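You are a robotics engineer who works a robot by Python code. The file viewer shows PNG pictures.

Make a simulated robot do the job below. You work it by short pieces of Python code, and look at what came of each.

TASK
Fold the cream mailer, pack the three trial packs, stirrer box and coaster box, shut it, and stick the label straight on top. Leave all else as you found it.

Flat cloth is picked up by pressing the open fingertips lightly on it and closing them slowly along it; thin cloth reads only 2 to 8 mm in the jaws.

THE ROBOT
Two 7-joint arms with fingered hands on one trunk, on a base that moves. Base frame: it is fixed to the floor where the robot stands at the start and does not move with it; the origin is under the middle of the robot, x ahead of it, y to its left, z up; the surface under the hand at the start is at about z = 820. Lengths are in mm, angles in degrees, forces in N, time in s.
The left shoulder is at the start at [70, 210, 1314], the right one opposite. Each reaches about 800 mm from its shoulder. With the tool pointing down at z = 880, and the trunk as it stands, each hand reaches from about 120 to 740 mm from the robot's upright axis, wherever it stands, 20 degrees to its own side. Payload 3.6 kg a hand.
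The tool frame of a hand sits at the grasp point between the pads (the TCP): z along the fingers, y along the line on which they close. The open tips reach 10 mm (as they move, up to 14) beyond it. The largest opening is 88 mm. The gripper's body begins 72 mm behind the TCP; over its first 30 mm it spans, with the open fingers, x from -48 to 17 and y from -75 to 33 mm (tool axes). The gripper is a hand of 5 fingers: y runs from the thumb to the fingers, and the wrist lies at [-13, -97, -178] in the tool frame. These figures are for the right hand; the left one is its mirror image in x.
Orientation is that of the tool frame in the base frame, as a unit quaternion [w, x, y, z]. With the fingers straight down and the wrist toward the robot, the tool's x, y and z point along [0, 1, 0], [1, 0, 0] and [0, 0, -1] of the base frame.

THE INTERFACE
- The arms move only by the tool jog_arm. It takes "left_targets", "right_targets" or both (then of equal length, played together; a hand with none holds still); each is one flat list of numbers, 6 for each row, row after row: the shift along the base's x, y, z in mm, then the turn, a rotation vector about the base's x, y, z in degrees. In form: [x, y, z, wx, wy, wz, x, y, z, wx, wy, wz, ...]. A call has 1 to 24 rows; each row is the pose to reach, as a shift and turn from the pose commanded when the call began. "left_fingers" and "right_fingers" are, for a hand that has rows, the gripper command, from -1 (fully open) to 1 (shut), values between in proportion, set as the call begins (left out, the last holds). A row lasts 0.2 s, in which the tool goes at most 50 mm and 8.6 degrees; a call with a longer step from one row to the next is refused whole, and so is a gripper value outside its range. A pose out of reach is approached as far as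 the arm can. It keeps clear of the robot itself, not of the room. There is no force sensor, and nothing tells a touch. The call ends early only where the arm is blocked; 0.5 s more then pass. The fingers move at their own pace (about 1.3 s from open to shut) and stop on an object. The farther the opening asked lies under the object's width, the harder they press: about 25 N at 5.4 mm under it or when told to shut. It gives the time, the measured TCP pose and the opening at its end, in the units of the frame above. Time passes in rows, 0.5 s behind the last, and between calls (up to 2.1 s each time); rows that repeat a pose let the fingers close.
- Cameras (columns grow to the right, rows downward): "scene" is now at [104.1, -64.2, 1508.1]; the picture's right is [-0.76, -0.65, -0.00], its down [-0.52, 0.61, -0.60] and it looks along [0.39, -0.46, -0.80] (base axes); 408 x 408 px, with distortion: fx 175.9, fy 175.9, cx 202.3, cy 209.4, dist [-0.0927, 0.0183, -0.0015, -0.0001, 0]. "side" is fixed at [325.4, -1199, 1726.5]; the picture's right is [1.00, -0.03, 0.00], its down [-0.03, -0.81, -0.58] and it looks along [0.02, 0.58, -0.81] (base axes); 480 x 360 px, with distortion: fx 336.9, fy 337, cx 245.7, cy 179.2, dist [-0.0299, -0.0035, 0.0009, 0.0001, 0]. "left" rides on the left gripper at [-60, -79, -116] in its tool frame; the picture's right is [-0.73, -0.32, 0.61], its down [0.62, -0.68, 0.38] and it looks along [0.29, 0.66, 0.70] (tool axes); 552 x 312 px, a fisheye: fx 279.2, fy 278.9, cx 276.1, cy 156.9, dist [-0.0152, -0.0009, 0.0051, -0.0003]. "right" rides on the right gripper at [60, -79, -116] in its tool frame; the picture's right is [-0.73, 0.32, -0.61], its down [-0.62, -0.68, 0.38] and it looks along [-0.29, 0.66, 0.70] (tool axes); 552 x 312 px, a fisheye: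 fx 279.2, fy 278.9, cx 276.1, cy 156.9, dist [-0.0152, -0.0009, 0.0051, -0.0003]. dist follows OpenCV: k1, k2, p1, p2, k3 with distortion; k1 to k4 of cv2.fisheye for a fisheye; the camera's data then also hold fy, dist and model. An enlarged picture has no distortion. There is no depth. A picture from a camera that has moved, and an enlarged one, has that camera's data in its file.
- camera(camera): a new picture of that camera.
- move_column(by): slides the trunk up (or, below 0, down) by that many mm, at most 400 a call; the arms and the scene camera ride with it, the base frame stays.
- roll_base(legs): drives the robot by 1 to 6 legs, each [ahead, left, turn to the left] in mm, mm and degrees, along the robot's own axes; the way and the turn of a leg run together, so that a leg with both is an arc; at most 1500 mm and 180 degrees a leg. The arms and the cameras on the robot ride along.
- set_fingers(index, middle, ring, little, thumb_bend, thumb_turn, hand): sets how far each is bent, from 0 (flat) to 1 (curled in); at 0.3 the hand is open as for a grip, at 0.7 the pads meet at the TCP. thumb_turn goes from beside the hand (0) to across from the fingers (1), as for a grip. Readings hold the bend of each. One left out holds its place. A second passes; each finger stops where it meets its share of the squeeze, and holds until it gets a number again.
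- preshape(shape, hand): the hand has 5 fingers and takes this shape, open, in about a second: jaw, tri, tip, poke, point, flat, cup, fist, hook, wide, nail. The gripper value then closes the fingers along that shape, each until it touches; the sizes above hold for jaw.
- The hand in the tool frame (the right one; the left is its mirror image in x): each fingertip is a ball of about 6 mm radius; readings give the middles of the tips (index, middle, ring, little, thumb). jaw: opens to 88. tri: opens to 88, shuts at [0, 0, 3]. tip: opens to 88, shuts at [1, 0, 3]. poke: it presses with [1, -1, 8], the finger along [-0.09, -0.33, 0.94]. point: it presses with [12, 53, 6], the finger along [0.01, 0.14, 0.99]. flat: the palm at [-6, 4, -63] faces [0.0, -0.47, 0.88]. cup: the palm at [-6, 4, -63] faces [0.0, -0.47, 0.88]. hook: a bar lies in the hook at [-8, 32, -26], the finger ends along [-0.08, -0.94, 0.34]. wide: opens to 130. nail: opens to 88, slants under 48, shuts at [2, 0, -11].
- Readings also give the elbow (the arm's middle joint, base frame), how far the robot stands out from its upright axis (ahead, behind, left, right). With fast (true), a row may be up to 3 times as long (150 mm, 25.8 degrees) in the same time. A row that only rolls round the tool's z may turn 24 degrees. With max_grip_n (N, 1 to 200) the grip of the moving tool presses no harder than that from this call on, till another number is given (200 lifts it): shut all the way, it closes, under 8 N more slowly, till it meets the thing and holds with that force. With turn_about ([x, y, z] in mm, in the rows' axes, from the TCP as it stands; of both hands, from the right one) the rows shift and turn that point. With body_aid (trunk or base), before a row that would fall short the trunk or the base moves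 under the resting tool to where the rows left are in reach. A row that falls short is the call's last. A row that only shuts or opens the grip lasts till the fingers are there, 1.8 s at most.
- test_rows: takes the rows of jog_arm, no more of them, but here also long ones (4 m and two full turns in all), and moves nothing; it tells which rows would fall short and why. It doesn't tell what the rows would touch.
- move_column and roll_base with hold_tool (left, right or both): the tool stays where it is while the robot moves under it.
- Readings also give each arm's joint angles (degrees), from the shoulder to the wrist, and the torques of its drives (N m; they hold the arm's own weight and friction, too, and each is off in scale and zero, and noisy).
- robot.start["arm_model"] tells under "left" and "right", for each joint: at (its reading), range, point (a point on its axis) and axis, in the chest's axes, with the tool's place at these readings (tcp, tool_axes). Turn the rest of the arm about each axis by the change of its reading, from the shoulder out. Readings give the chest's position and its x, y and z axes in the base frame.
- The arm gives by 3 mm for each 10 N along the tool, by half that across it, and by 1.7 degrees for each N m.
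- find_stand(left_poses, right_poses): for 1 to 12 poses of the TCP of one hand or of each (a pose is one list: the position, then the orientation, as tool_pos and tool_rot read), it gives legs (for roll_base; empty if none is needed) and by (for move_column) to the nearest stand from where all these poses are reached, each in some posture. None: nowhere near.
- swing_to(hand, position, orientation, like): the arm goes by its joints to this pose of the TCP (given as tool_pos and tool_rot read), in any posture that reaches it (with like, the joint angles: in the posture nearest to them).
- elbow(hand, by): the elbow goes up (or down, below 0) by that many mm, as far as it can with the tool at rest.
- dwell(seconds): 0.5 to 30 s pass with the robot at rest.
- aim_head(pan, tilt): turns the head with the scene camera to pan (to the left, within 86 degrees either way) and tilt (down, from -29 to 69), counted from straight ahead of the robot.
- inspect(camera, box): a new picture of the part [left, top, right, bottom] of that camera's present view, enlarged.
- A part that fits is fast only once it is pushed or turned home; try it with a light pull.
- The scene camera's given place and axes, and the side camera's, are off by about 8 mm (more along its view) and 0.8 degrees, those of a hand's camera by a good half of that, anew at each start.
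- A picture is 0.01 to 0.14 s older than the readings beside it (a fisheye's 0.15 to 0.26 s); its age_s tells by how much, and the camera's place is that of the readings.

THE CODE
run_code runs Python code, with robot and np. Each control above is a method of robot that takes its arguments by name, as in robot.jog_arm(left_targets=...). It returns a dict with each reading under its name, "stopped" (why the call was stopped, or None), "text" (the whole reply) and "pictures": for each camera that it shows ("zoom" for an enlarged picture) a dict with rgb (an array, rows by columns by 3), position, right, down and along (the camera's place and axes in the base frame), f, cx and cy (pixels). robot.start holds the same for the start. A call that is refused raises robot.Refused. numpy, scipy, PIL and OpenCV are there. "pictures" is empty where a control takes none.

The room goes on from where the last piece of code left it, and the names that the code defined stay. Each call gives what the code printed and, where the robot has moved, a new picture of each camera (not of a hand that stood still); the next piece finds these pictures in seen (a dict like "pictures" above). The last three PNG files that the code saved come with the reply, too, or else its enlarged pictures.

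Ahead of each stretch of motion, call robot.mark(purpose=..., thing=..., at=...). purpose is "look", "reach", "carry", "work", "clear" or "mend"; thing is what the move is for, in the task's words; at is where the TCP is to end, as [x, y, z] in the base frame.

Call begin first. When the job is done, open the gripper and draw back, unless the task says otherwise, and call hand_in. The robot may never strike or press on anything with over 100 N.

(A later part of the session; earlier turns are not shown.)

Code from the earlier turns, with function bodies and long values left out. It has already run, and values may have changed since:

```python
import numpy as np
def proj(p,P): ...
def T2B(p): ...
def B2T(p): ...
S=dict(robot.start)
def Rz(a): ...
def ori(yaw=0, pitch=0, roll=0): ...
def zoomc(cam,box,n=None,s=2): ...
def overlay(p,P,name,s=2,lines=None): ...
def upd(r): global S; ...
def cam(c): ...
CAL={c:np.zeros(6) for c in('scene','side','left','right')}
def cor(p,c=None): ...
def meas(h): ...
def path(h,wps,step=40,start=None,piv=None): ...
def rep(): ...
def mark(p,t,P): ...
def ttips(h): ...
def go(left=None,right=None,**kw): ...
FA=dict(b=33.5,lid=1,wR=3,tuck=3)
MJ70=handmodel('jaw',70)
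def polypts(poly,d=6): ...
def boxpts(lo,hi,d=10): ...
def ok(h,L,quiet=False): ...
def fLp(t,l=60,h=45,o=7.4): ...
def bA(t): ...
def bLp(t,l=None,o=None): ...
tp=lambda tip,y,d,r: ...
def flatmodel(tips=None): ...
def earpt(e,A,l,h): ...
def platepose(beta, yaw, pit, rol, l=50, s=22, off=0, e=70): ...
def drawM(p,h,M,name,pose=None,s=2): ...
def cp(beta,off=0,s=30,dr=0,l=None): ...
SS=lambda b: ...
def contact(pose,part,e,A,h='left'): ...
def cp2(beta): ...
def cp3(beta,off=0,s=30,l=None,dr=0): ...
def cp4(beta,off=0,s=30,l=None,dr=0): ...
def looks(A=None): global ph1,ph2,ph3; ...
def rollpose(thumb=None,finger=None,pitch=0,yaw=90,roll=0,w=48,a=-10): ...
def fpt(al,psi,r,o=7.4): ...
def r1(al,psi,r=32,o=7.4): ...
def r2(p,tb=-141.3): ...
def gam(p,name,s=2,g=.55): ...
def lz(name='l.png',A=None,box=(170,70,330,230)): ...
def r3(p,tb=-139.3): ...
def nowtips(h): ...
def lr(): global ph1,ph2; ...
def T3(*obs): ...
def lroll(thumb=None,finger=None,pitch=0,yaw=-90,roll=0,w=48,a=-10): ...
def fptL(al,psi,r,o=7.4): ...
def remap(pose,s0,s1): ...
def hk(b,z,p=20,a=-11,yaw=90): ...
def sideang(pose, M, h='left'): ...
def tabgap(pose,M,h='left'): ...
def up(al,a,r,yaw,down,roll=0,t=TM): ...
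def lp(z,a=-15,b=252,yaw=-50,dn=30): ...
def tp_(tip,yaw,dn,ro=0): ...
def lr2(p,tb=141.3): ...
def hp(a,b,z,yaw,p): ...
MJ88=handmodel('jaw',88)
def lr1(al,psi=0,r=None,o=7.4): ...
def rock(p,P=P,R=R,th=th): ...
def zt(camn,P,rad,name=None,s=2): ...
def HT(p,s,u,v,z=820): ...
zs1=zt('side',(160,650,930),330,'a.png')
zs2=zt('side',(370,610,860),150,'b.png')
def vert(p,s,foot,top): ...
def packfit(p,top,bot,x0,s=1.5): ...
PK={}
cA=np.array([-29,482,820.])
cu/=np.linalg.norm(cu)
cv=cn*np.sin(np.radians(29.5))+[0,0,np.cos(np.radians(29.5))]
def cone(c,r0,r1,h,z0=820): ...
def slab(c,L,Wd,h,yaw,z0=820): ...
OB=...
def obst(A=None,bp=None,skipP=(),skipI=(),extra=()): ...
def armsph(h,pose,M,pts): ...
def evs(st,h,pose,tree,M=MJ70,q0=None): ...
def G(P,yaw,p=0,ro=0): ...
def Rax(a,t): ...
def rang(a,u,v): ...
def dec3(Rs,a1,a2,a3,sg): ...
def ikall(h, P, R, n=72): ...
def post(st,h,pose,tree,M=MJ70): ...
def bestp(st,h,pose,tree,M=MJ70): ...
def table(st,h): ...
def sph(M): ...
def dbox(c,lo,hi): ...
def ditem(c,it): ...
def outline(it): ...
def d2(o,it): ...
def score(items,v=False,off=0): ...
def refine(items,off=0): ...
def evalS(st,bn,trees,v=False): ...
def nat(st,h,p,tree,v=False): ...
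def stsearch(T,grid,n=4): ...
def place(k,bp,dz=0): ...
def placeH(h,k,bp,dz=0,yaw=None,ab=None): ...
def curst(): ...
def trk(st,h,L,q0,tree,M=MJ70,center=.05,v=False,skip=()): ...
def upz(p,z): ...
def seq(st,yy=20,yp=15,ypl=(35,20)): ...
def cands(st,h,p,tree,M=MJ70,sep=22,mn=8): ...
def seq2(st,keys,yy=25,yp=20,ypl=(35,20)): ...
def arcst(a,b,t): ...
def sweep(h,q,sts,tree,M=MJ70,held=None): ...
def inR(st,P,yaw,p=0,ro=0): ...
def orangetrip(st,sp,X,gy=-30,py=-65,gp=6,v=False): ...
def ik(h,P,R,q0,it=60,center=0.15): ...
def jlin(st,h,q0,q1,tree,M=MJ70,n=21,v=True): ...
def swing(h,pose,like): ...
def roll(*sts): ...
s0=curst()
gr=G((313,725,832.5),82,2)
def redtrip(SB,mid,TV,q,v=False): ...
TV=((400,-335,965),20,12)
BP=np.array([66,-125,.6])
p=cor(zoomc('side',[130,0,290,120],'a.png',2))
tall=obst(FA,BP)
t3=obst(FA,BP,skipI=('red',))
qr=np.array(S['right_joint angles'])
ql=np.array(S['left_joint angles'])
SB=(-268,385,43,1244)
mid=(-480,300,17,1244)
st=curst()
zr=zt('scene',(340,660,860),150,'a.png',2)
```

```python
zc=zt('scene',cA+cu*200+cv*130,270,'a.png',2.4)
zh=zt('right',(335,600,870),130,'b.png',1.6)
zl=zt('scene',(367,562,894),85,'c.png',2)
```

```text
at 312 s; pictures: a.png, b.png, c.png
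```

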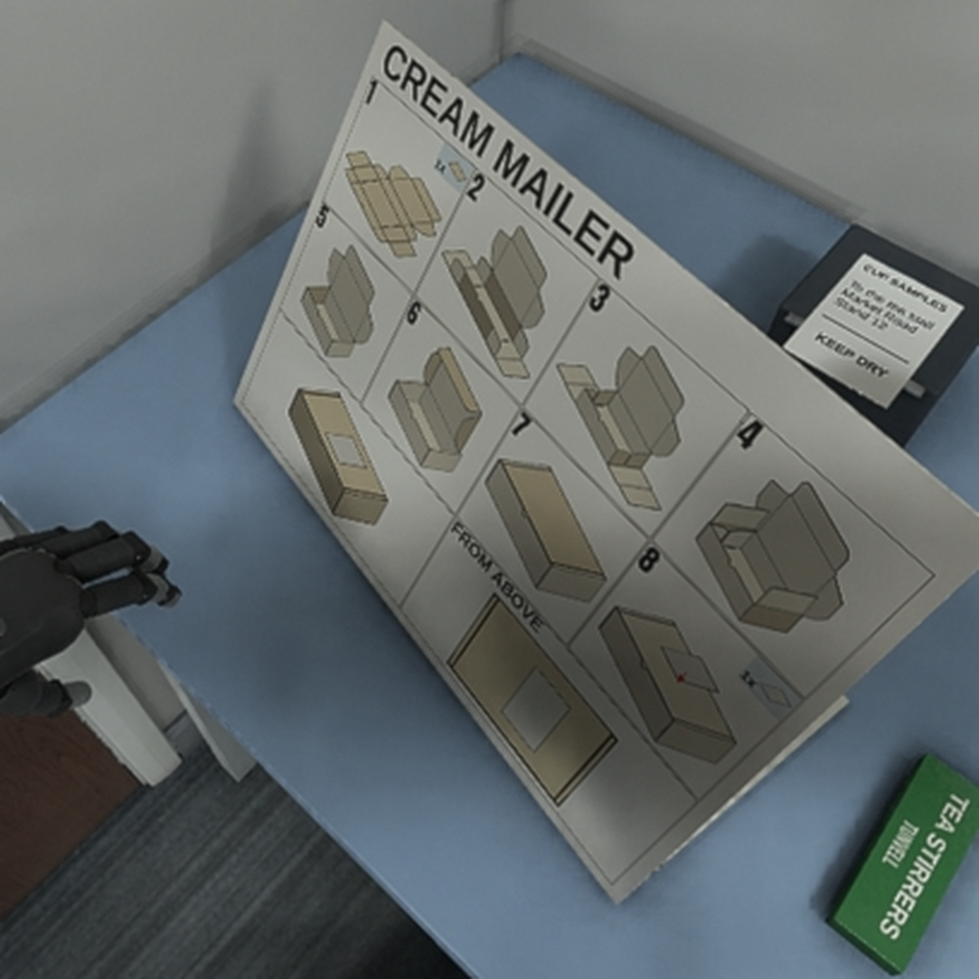

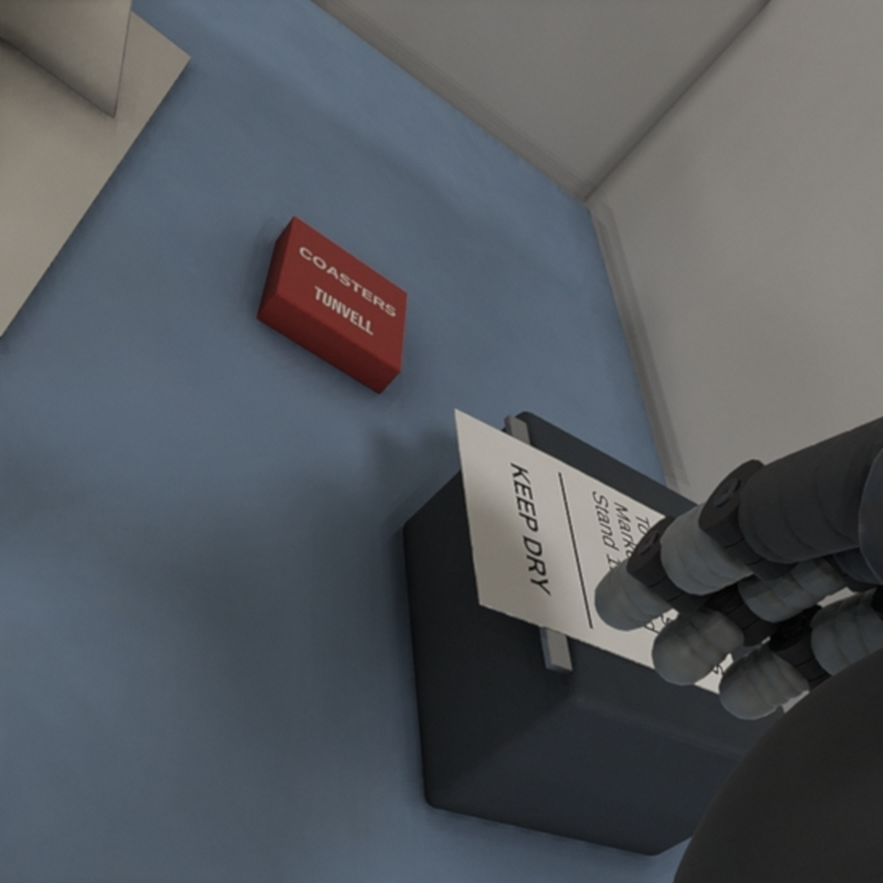

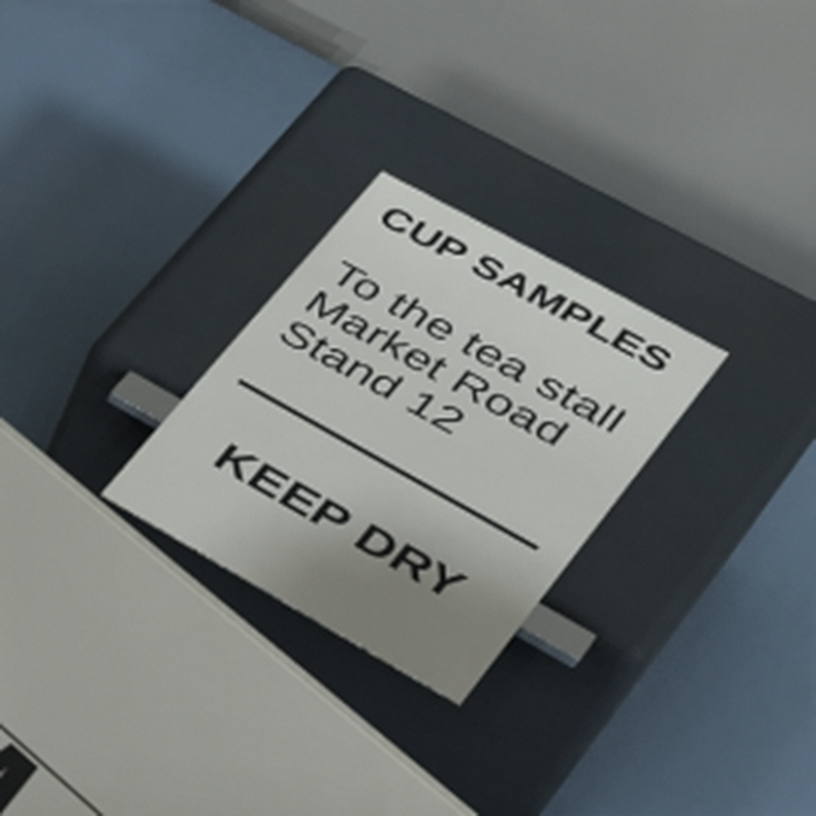

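```python
LC=[]
for nm,ob in [('FR',[(zs2,2,302,402),(zl,2,460,705),(zh,1.6,479,603)]),('FL',[(zs2,2,348,272),(zl,2,102,494),(zh,1.6,455,408)]),('BL',[(zs2,2,645,353),(zl,2,385,171)]),('BR',[(zs2,2,609,491),(zl,2,729,353)]),('bar',[(zs2,2,358,443),(zl,2,579,657),(zh,1.6,548,667)])]:
    X_,e=T3(*ob); print(nm,X_.round(1),e); LC.append(X_)
RC=[]
for ob in [[(zs2,2,296,204),(zh,1.6,276,295)],[(zs2,2,350,126),(zh,1.6,295,217)],[(zs2,2,475,171),(zh,1.6,407,294)],[(zs2,2,427,251),(zh,1.6,400,370)],[(zs2,2,291,229),(zh,1.6,257,317)],[(zs2,2,413,274),(zh,1.6,380,393)]]:
    X_,e=T3(*ob); print(X_.round(1),e); RC.append(X_)
RC=np.array(RC); print(RC[:4].mean(0))
print([HT(zh,1.6,*x,835.5).round(1) for x in((276,295),(295,217),(407,294),(400,370))])
gr=(np.array([312.5,724.5,832.])+ori(82,1,0)@[6,0,0],ori(82,1,0))
L=path('right',[(np.array([300,600,962.]),ori(78,5,0)),(gr[0]+[0,-8,80],gr[1]),(gr[0]+[0,0,32],gr[1],25)])
trk(st,'right',L+[gr],S['right_joint angles'],t3,MJ88,0,True)
```

```text
FR [309.4 522.1 895.1] [1.6, 1.4, 0.4]
FL [309.3 597.9 895. ] [1.2, 1.2, 0.1]
BL [422.6 598.  896.9] [1.3, 1.3]
BR [423.4 522.5 896.2] [1.3, 1.3]
bar [333.8 510.4 894.4] [1.6, 0.7, 1.2]
[279.9 695.6 836.1] [1.3, 1.3]
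[289.3 756.7 833.5] [1.0, 1.0]
[345.1 748.3 834.4] [1.5, 1.5]
[336.8 691.1 835.3] [1.0, 1.0]
[280.8 699.1 820. ] [0.7, 0.7]
[334.8 687.3 823.8] [1.6, 1.6]
[312.79855613 722.93789997 834.8235126 ]
[array([280.1, 694.3, 835.5]), array([288.2, 751.4, 835.5]), array([343.9, 743.7, 835.5]), array([336.3, 689. , 835.5])]
  mg [18, 23, 28, 35, 39, 38, 37, 37, 36, 39, 41, 44] 
  hand [60, 48, 50, 56, 57, 45, 34, 40, 53, 49, 52, 37] 
  arm [74, 77, 96, 115, 122, 117, 110, 101, 88, 79, 69, 52] 
  body 253.0 dq 12.0 q [ 58.  28. -76.  57.  78. -37. -17.] E [ 193.  370. 1101.]
at 312 s; pictures: none, as the robot has not moved
```

```python
OB['label']=slab((366.3,560.1),114,76,1,0,895); Rg=ori(82,1,0)
gr=(np.array([312.5,722,832.])+Rg@[6,0,0],Rg)
L=path('right',[(np.array([300,600,962.]),ori(78,5,0)),(gr[0]+[0,-8,80],Rg),(gr[0]+[0,0,30],Rg,25)])
go(right=L)
pr=cor(cam('right')); top=lambda k:OB[k][OB[k][:,2]>OB[k][:,2].max()-.5]
def rect(c,L_,W_,yaw,z): return np.array([[-1,-1,0],[1,-1,0],[1,1,0],[-1,1,0],[-1,-1,0.]])*[L_/2,W_/2,0]@Rz(yaw).T+[c[0],c[1],z]
dens=lambda l:T2B(np.vstack([np.linspace(a,b,8) for a,b in zip(l[:-1],l[1:])]))
overlay(pr,None,'c.png',2,[dens(rect((312.5,722),57,58,-8,835))]); print(ttips('right').round(1))
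```

```text
left [-129.7  751.2  928.9] err [-2.  -0.3  1.3] 0.3 w 60.0 q [ 21.  84. -69. 139. -27. -17.  81.] elb [-540.  836. 1190.]
right [304.9 722.  860.2] err [-1.7 -0.8 -1.8] 0.2 w 75.9 q [ 60.  32. -76.  64.  75. -39. -10.] elb [ 202.  354. 1112.]
[[306.4 766.7 857.7]
 [321.  763.2 857. ]
 [334.4 762.  861.2]
 [346.  757.1 873.9]
 [299.  677.8 856.1]]
at 315 s; pictures: scene, right, side, c.png
```

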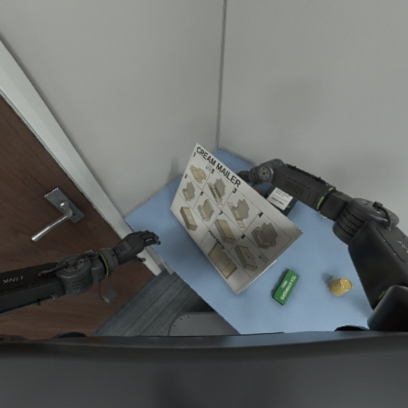

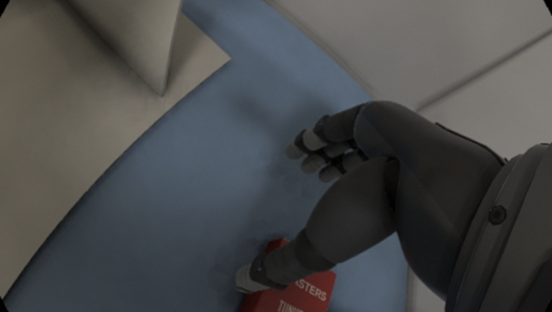

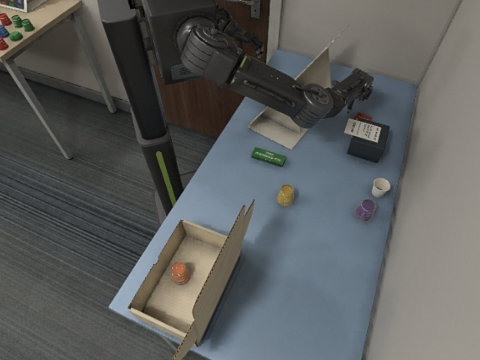

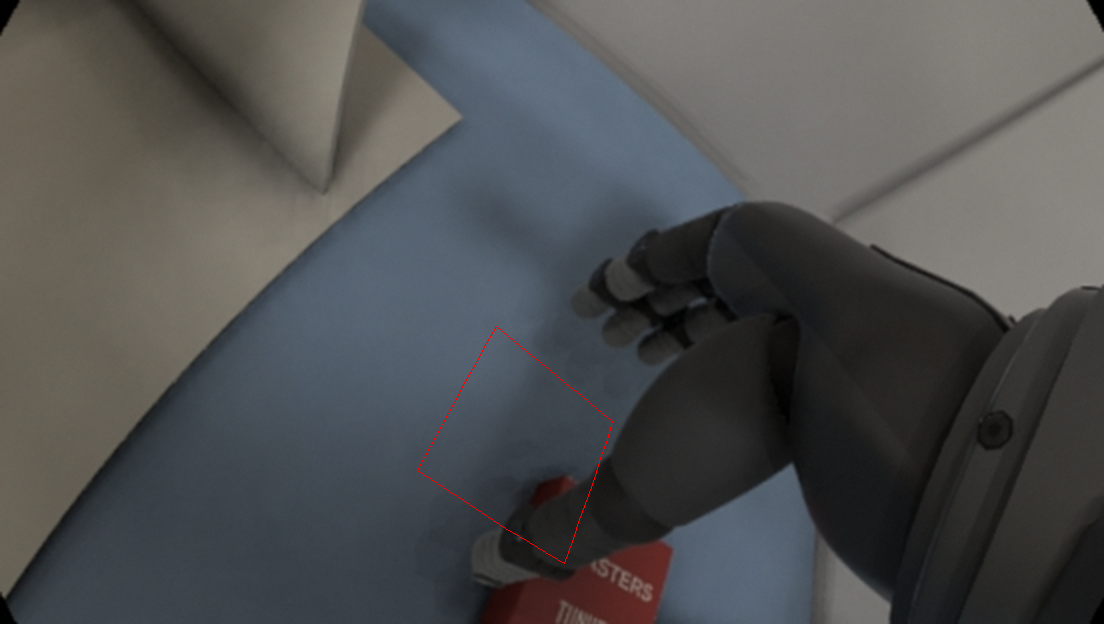

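```python
z1=zt('side',(345,640,860),130,'a.png',2); z2=cor(zoomc('right',[200,190,380,312],'b.png',1.6))
overlay(z1,None,'c.png',2,[dens(rect((312.5,722),57,58,-8,835)),dens(rect((366.3,560.1),114,76,0,895.5))]); print(S['text'][:300])
```

```text
t: 315.4
left_tool_pos: [383.6, -13.2, 928.9]
left_tool_rot: [0.184, 0.833, 0.51, 0.112]
left_width: 60.0
left_shape: jaw
left_bend: [0.44, 0.44, 0.44, 0.45, 0.42, 0.99]
left_fingertips: [[-5.1, 34.3, 2.7], [10.2, 35.0, 2.7], [22.5, 34.5, 0.5], [35.9, 36.0, -11.1], [0.2, -36.4, 3.0]]
left_joint angl
at 316 s; pictures: a.png, b.png, c.png
```

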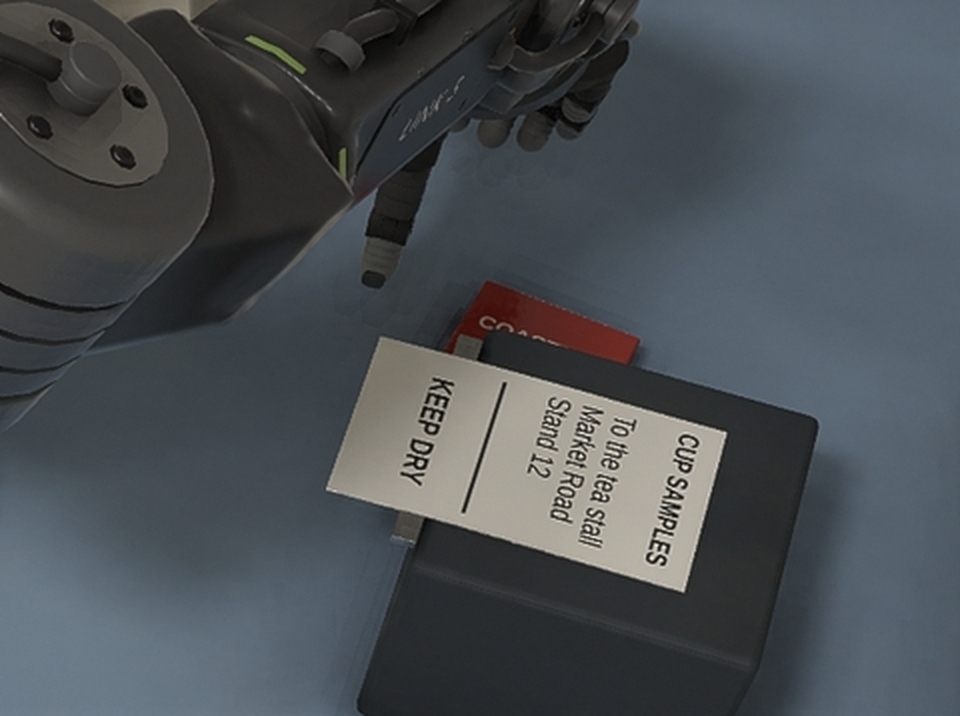

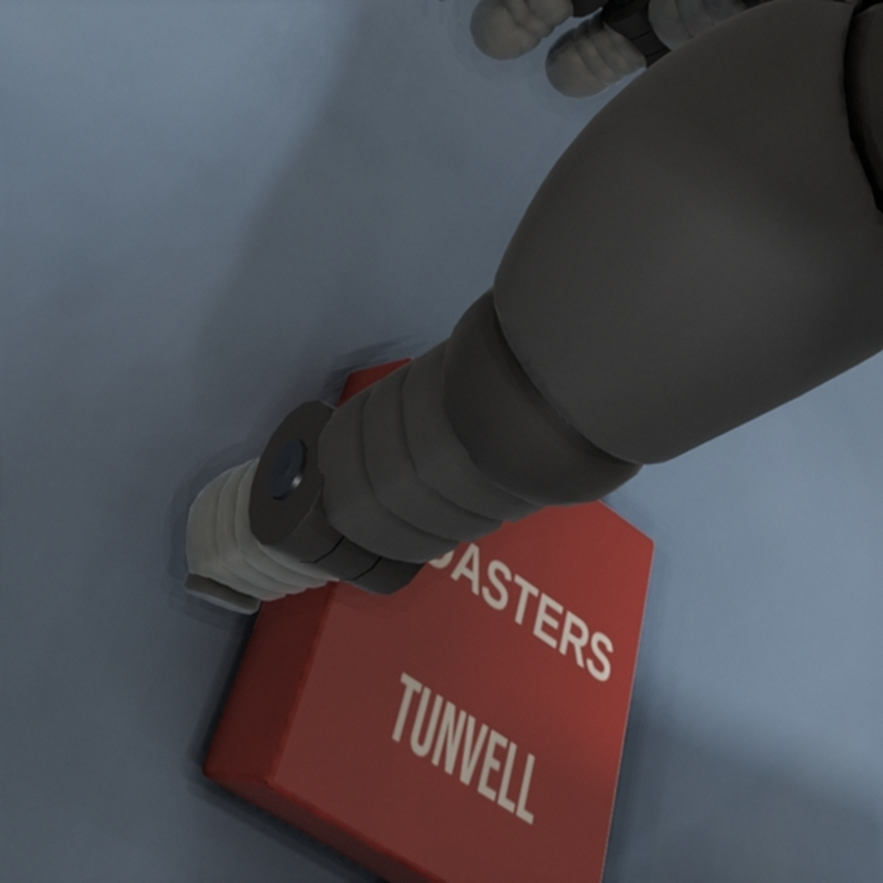

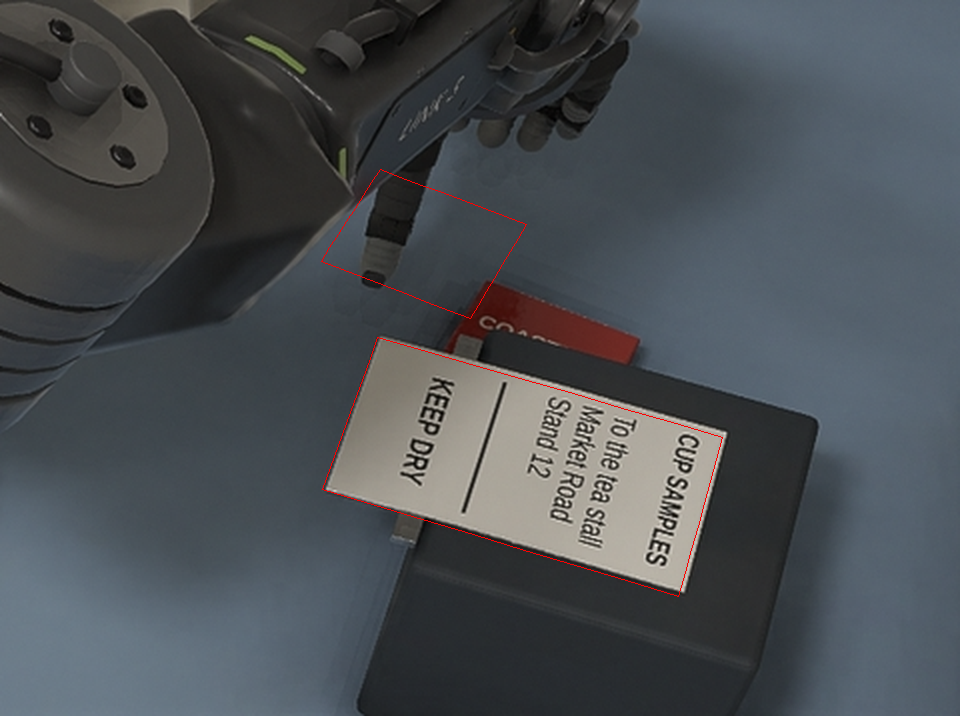

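```python
c1=[HT(z1,2,*x,835) for x in((487,281),(639,337))]; c2=[HT(z2,1.6,*x,835) for x in((271,785),(654,541))]; print(np.round(c1,1),np.round(c2,1),HT(z2,1.6,203,770).round(1))
yw=np.degrees(np.arctan2(*(c1[1]-c1[0])[[1,0]])); cs_=(c1[0]+c1[1])/2-Rz(yw)@[0,29,0]; ch=(c2[0]+c2[1])/2; print(yw,cs_,ch)
print('disp left top edge',HT(z1,2,490,329,894).round(1),HT(z1,2,816,415,894).round(1),'right',HT(z1,2,751,665,894).round(1))
p=cor(cam('side')); overlay(p,T2B(np.array([[*PK[k][:2],875] for k in('yellow','purple')]+[[97,372.6,835]])),'a.png',2)
```

```text
[[337.9 711.3 835. ]
 [394.1 704.6 835. ]] [[325.6 658.1 835. ]
 [390.5 707.4 835. ]] [324.8 658.4 820. ]
-6.799449092689454 [362.57405306 679.13040594 835.        ] [358.00376222 682.70978894 835.        ]
disp left top edge [342.7 619.  894. ] [449.7 622.3 894. ] right [449.5 504.  894. ]
at 316 s; pictures: a.png
```

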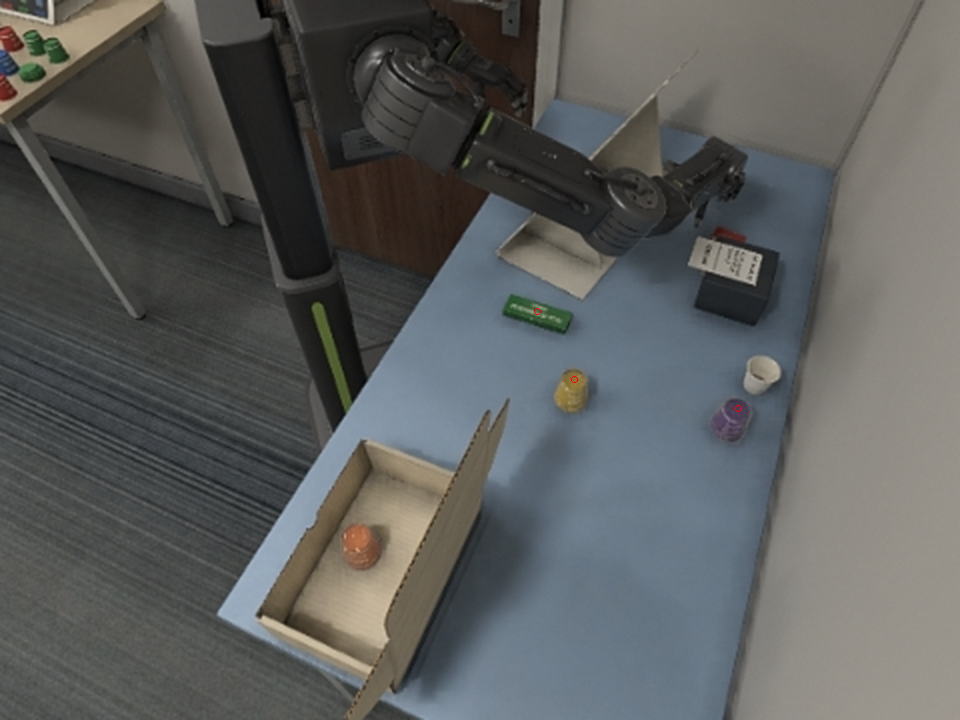

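```python
rc=np.array([360.3,681.3]); OB['red']=slab(rc,57,58,15,-7); OB['disp']=np.vstack([boxpts(np.array([343,504,820.]),np.array([451,620,894.]),6),boxpts(np.array([334,510,890.]),np.array([343,612,894.]),4)]); t3=obst(FA,BP,skipI=('red',))
Rg=ori(83,0,0); gr=(np.r_[rc,832.5]+Rg@[6,1,0],Rg)
L=path('right',[(gr[0]+[-12,10,27],Rg,30),(gr[0]+[0,0,20],Rg,12)])
trk(st,'right',L+[gr],S['right_joint angles'],t3,MJ70,0,True)
mark('reach','coaster box',gr[0])
go(right=L,right_fingers=-0.58)
pr=cor(cam('right')); overlay(pr,None,'c.png',2,[dens(rect(rc,57,58,-7,835))]); print(ttips('right').round(1))
z1=zt('side',(355,650,860),90,'a.png',2)
```

```text
mg [41, 40, 40, 40, 41] 
  hand [39, 18, 12, 7, 7] 
  arm [76, 80, 80, 80, 65] 
  body 259.0 dq 8.0 q [ 58.  31. -72.  50.  89. -40. -33.] E [ 200.  356. 1105.]
left [-129.4  750.9  928.9] err [-1.7 -0.6  1.3] 0.3 w 60.0 q [ 21.  84. -69. 139. -27. -17.  82.] elb [-541.  836. 1190.]
right [353.5 682.  851.9] err [-1.  -1.  -0.6] 0.5 w 69.9 q [ 60.  34. -74.  56.  87. -41. -28.] elb [ 206.  344. 1116.]
[[354.  721.5 848.2]
 [368.2 719.6 848. ]
 [382.  720.9 851.6]
 [394.6 719.  865.7]
 [348.1 640.9 848.6]]
at 317 s; pictures: scene, right, side, c.png, a.png
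```

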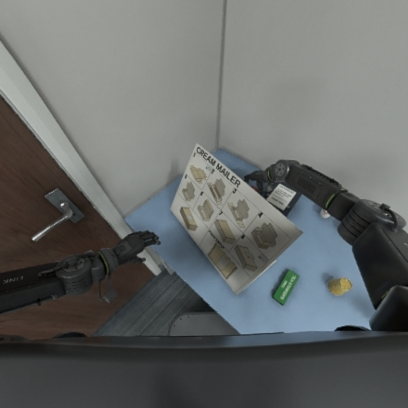

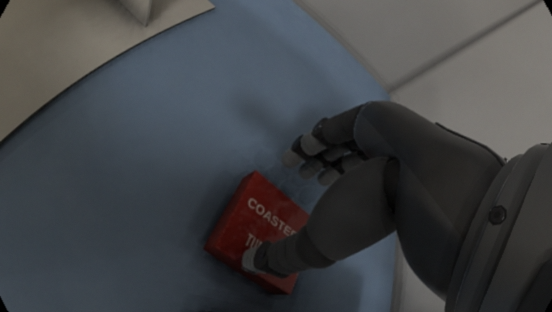

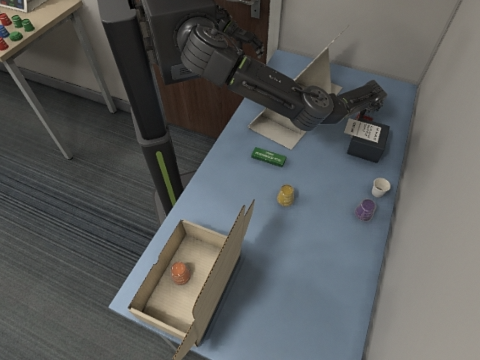

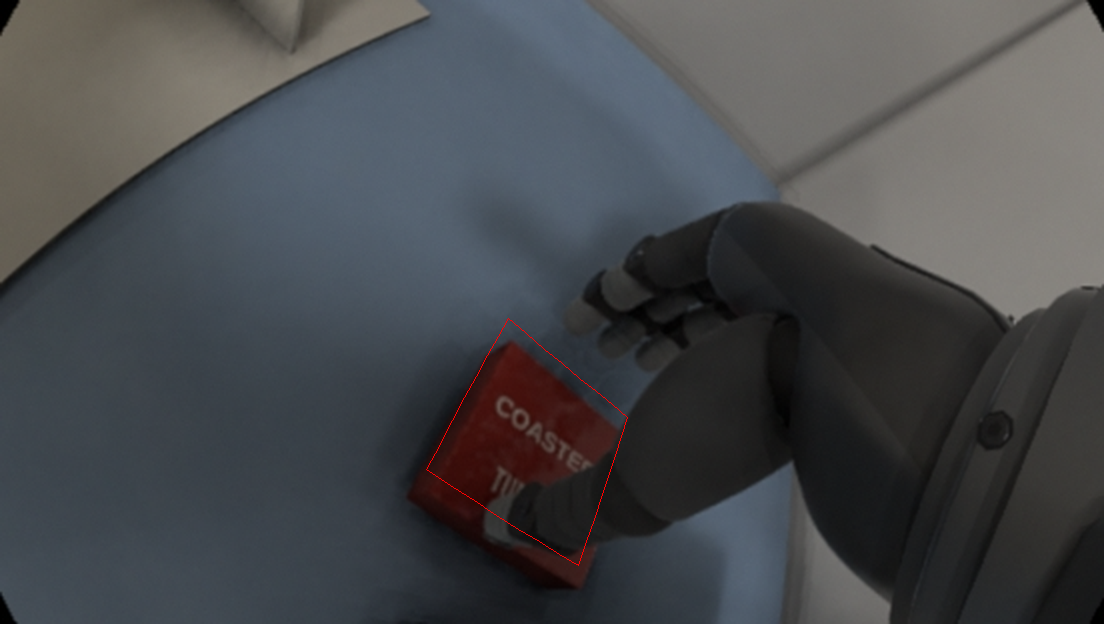

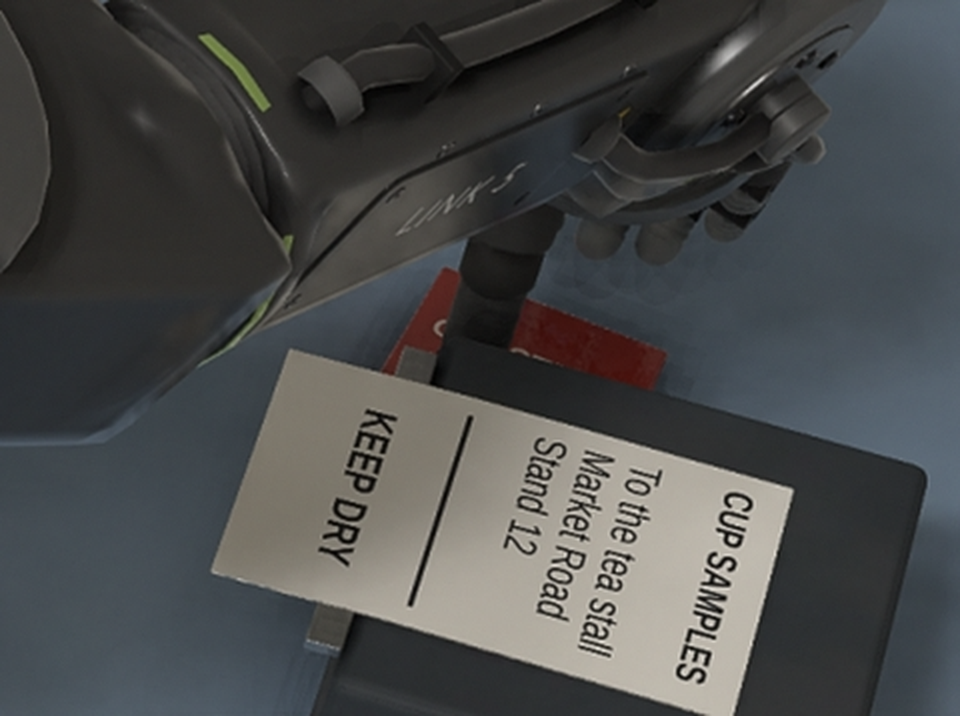

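```python
z2=cor(zoomc('right',[185,135,365,312])); overlay(z2,T2B(ttips('right')),'b.png',1.6,[dens(rect(rc,57,58,-7,835))])
print(np.round([HT(z1,2,*x,835) for x in((446,268),(667,353))],1)); print(CAL['right'])
```

```text
[[338.2 711.3 835. ]
 [394.5 703.4 835. ]]
[-3.41456363 -1.21921466 -4.46397551 -0.42605322 -0.3124065  -0.59662405]
at 317 s; pictures: b.png
```

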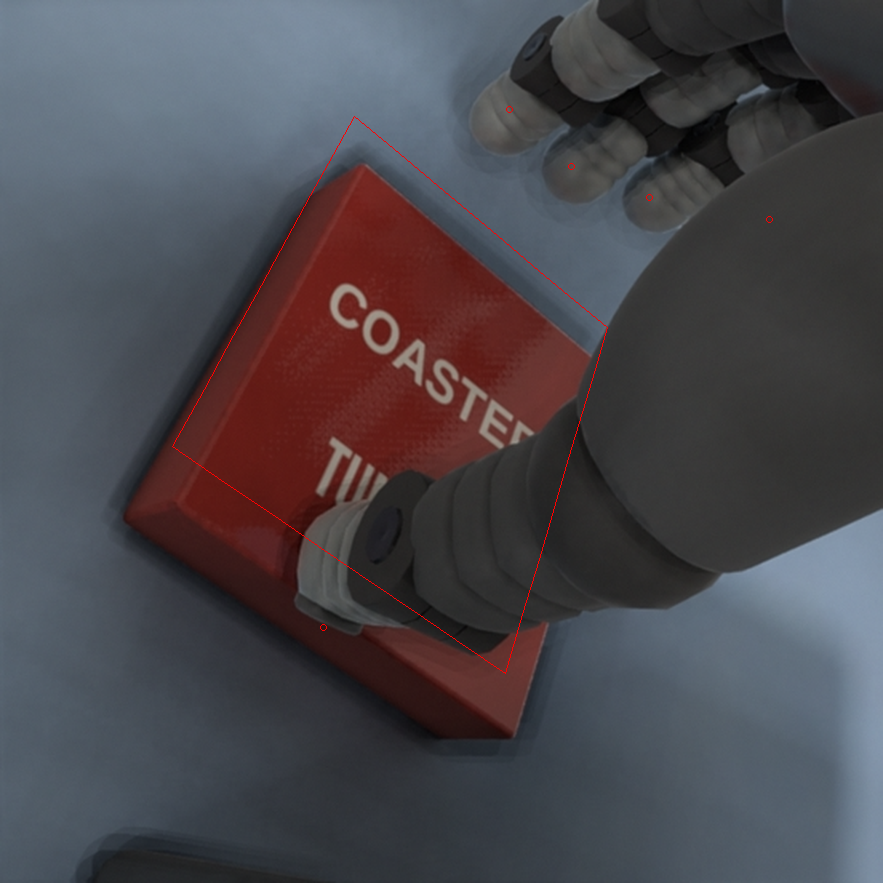

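```python
r=robot.camera(camera='right'); print([k for k in r], r['text'][:1500])
print(robot.test_rows(right_targets=[0.]*6)['text'])
print(np.round([HT(z2,1.6,*x,835) for x in((364,163),(177,502),(514,738))],1),np.round([HT(z2,1.6,*x,820) for x in((123,518),(437,737),(310,195))],1))
print(S['right_fingertips'],S['right_bend'])
```

```text
['stopped', 'text', 'taken', 'pictures'] taken
every row is in reach
right fingertips at the last pose, as now bent (base frame): [[809.0, -244.0, 848.0], [822.0, -252.0, 848.0], [834.0, -257.0, 852.0], [845.0, -264.0, 865.0], [770.0, -315.0, 849.0]]
[[339.7 707.2 835. ]
 [331.6 650.4 835. ]
 [388.6 642.1 835. ]] [[331.4 650.3 820. ]
 [387.1 641.7 820. ]
 [339.4 707.  820. ]]
[[4.6, 39.2, 3.7], [-9.7, 39.2, 4.0], [-23.3, 42.3, 0.4], [-36.1, 42.0, -13.6], [0.1, -41.4, 3.3]] [0.39, 0.39, 0.38, 0.38, 0.39, 0.99]
at 317 s; pictures: scene, side
```

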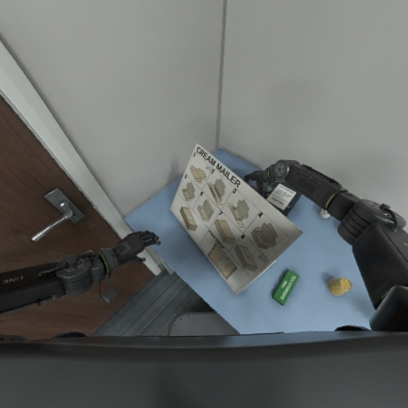

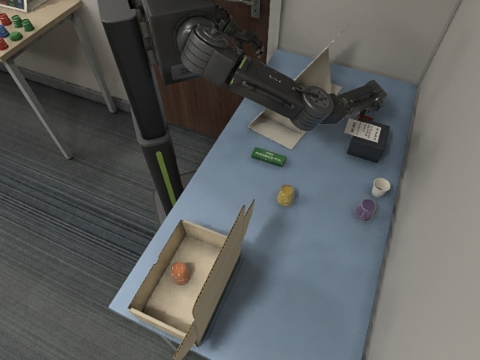

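```python
pl_=cor(cam('left')); overlay(pl_,T2B(ttips('left')),'a.png',2)
pr=cor(cam('right')); Pm,Rm=meas('right'); overlay(pr,T2B(np.vstack([ttips('right')]+[Pm+Rm@[0,-y,2.5] for y in(30,35.5,44.5)])),'b.png',2)
print([proj(pr,T2B(Pm+Rm@[0,-y,2.5])).round() for y in(30,41,44.5)])
```

```text
[array([[258., 254.]]), array([[250., 272.]]), array([[247., 278.]])]
at 317 s; pictures: a.png, b.png
```

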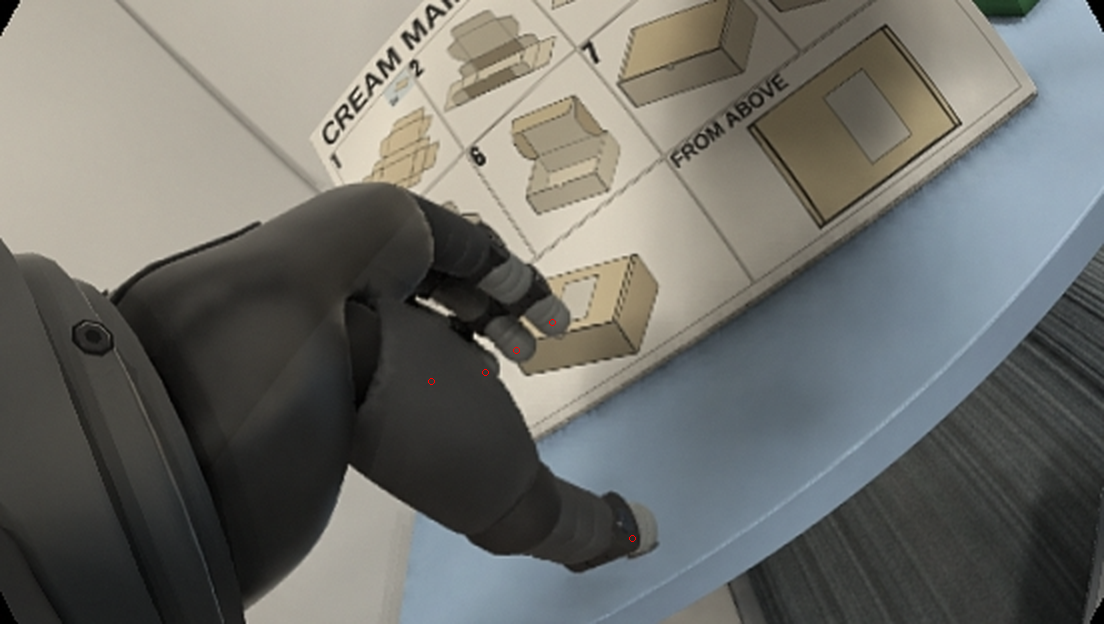

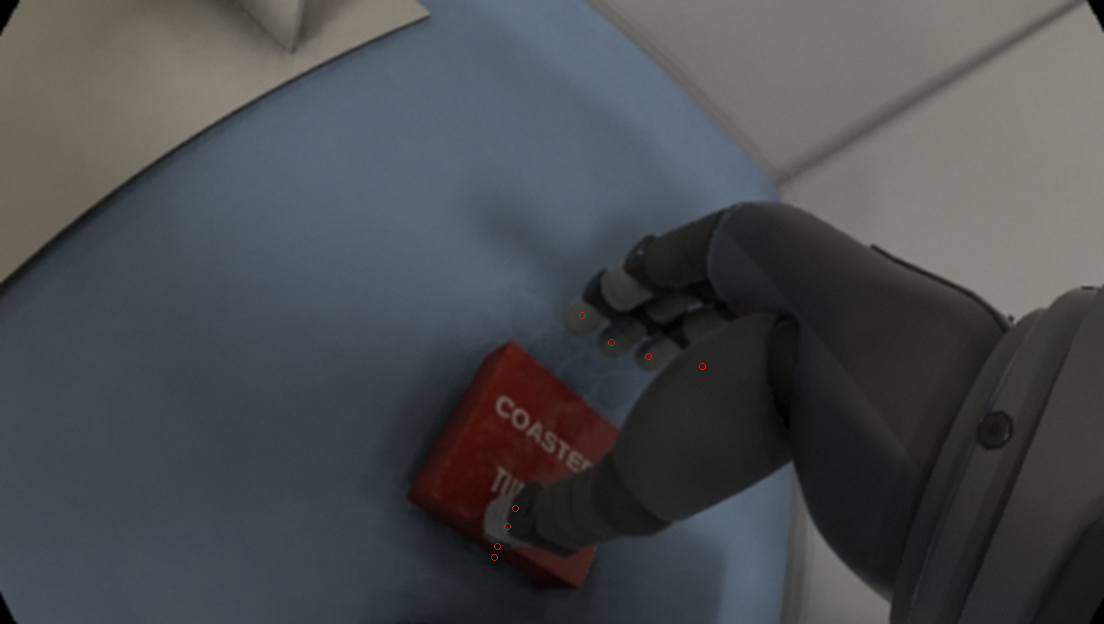

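```python
upd(robot.dwell(seconds=0.5)); print(S['right_fingertips'],S['right_bend'],S['right_width']); rep()
pr=cor(cam('right')); overlay(pr,T2B(ttips('right')),'b.png',2,[dens(rect((397,562),108,116,0,894)),dens(rect((397,562),108,116,0,820))])
print(HT(z2,1.6,130,828,894).round(1),HT(z2,1.6,130,828,822).round(1),HT(z2,1.6,360,878,822).round(1))
zz=zt('scene',(350,630,880),60,'a.png',2)
```

```text
[[4.6, 39.2, 3.7], [-10.4, 41.6, 4.4], [-23.3, 42.3, 0.4], [-36.1, 42.0, -13.6], [0.1, -41.4, 3.3]] [0.39, 0.39, 0.38, 0.38, 0.39, 0.99] 69.9
left [-129.5  751.1  928.9] err [-1.8 -0.4  1.3] 0.3 w 60.0 q [ 21.  84. -69. 139. -27. -17.  82.] elb [-541.  836. 1190.]
right [353.2 682.3 851.8] err [-1.2 -0.7 -0.7] 0.5 w 69.9 q [ 60.  34. -74.  56.  87. -41. -28.] elb [ 206.  344. 1116.]
[313.3 614.2 894. ] [346.1 619.3 822. ] [378.7 622.5 822. ]
at 317 s; pictures: scene, side, b.png, a.png
```

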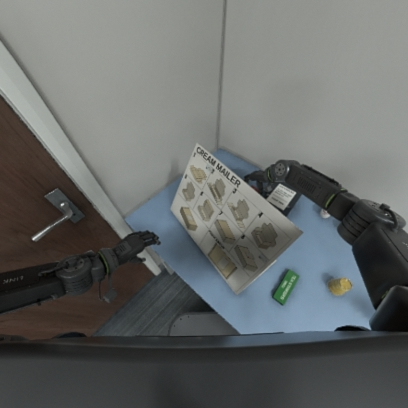

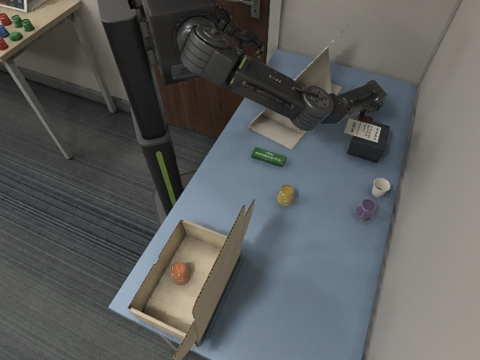

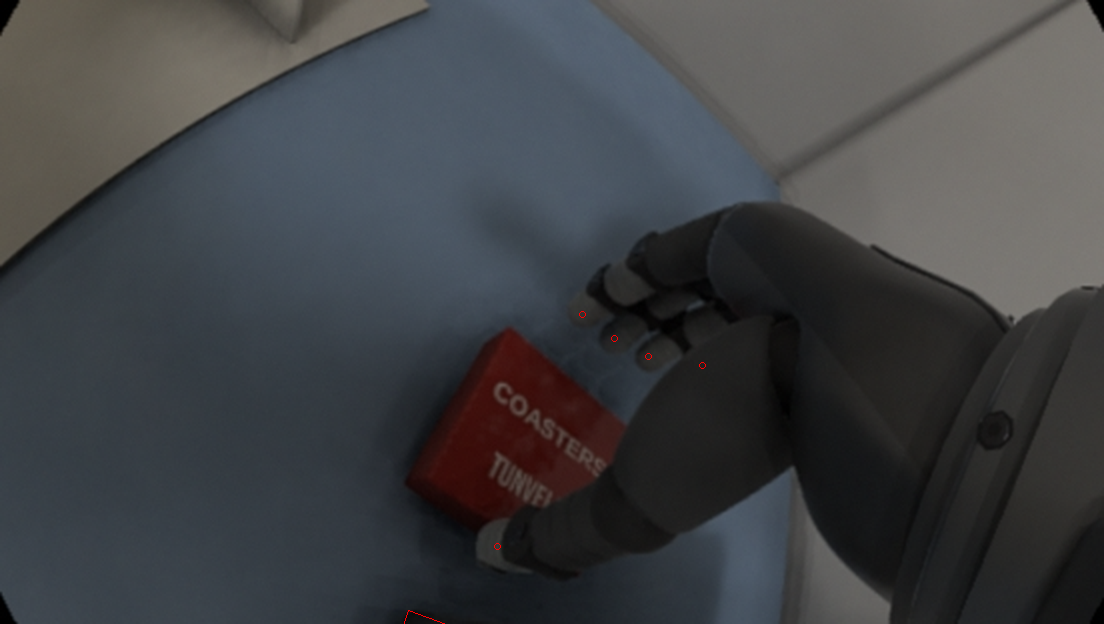

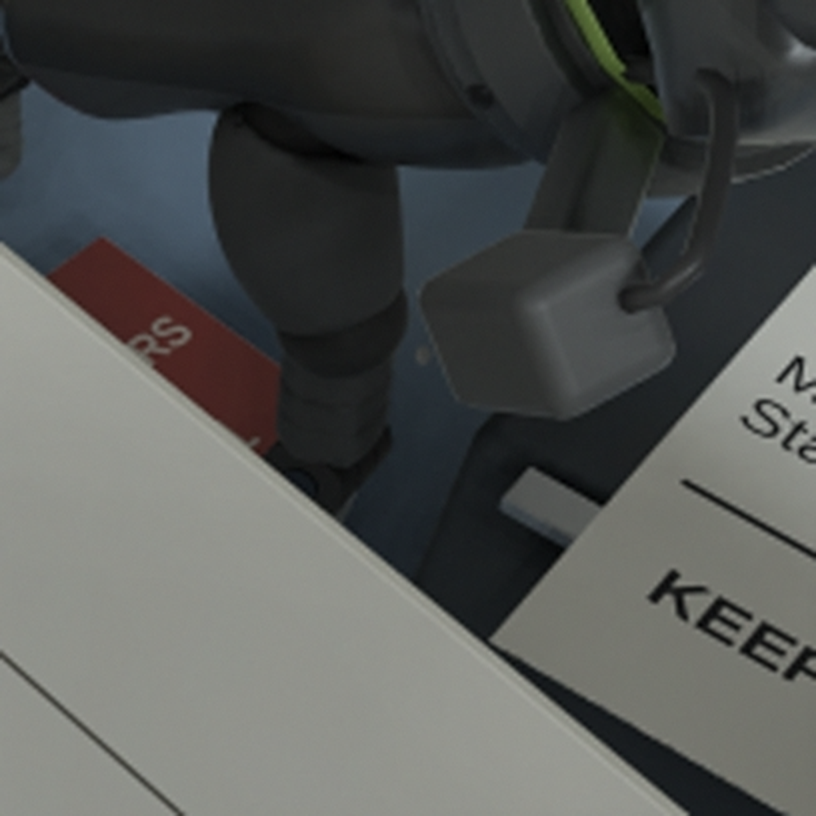

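```python
go(right=path('right',[(*gr,10)]))
print(ttips('right').round(1))
go(right=[gr],right_fingers=1.0,max_grip_n=12)
print(np.round(S['right_fingertips'],1)); rz=meas('right')[0][2]-820
gam(cam('right'),'c.png',2,.6)
```

```text
left [-129.4  751.2  928.9] err [-1.8 -0.3  1.3] 0.3 w 60.0 q [ 21.  84. -69. 139. -27. -17.  82.] elb [-541.  836. 1190.]
right [354.2 681.4 832. ] err [-0.3 -1.6 -0.5] 0.5 w 69.9 q [ 58.  32. -73.  52.  88. -39. -31.] elb [ 200.  350. 1107.]
[[354.7 720.9 828.3]
 [369.9 721.3 827.7]
 [382.7 720.4 831.7]
 [395.3 718.4 845.8]
 [348.8 640.4 828.7]]
left [-129.5  751.2  928.8] err [-1.8 -0.3  1.2] 0.3 w 60.0 q [ 21.  84. -69. 138. -27. -17.  82.] elb [-541.  836. 1190.]
right [354.1 681.3 831.9] err [-0.3 -1.7 -0.6] 0.5 w 52.9 q [ 58.  32. -73.  52.  88. -39. -31.] elb [ 200.  350. 1107.]
[[  4.2  32.1   3.4]
 [ -8.6  31.9   3.4]
 [-22.2  30.7  -0.1]
 [-36.4  29.5 -10.1]
 [  0.9 -32.9   2.7]]
at 320 s; pictures: scene, right, side, c.png
```

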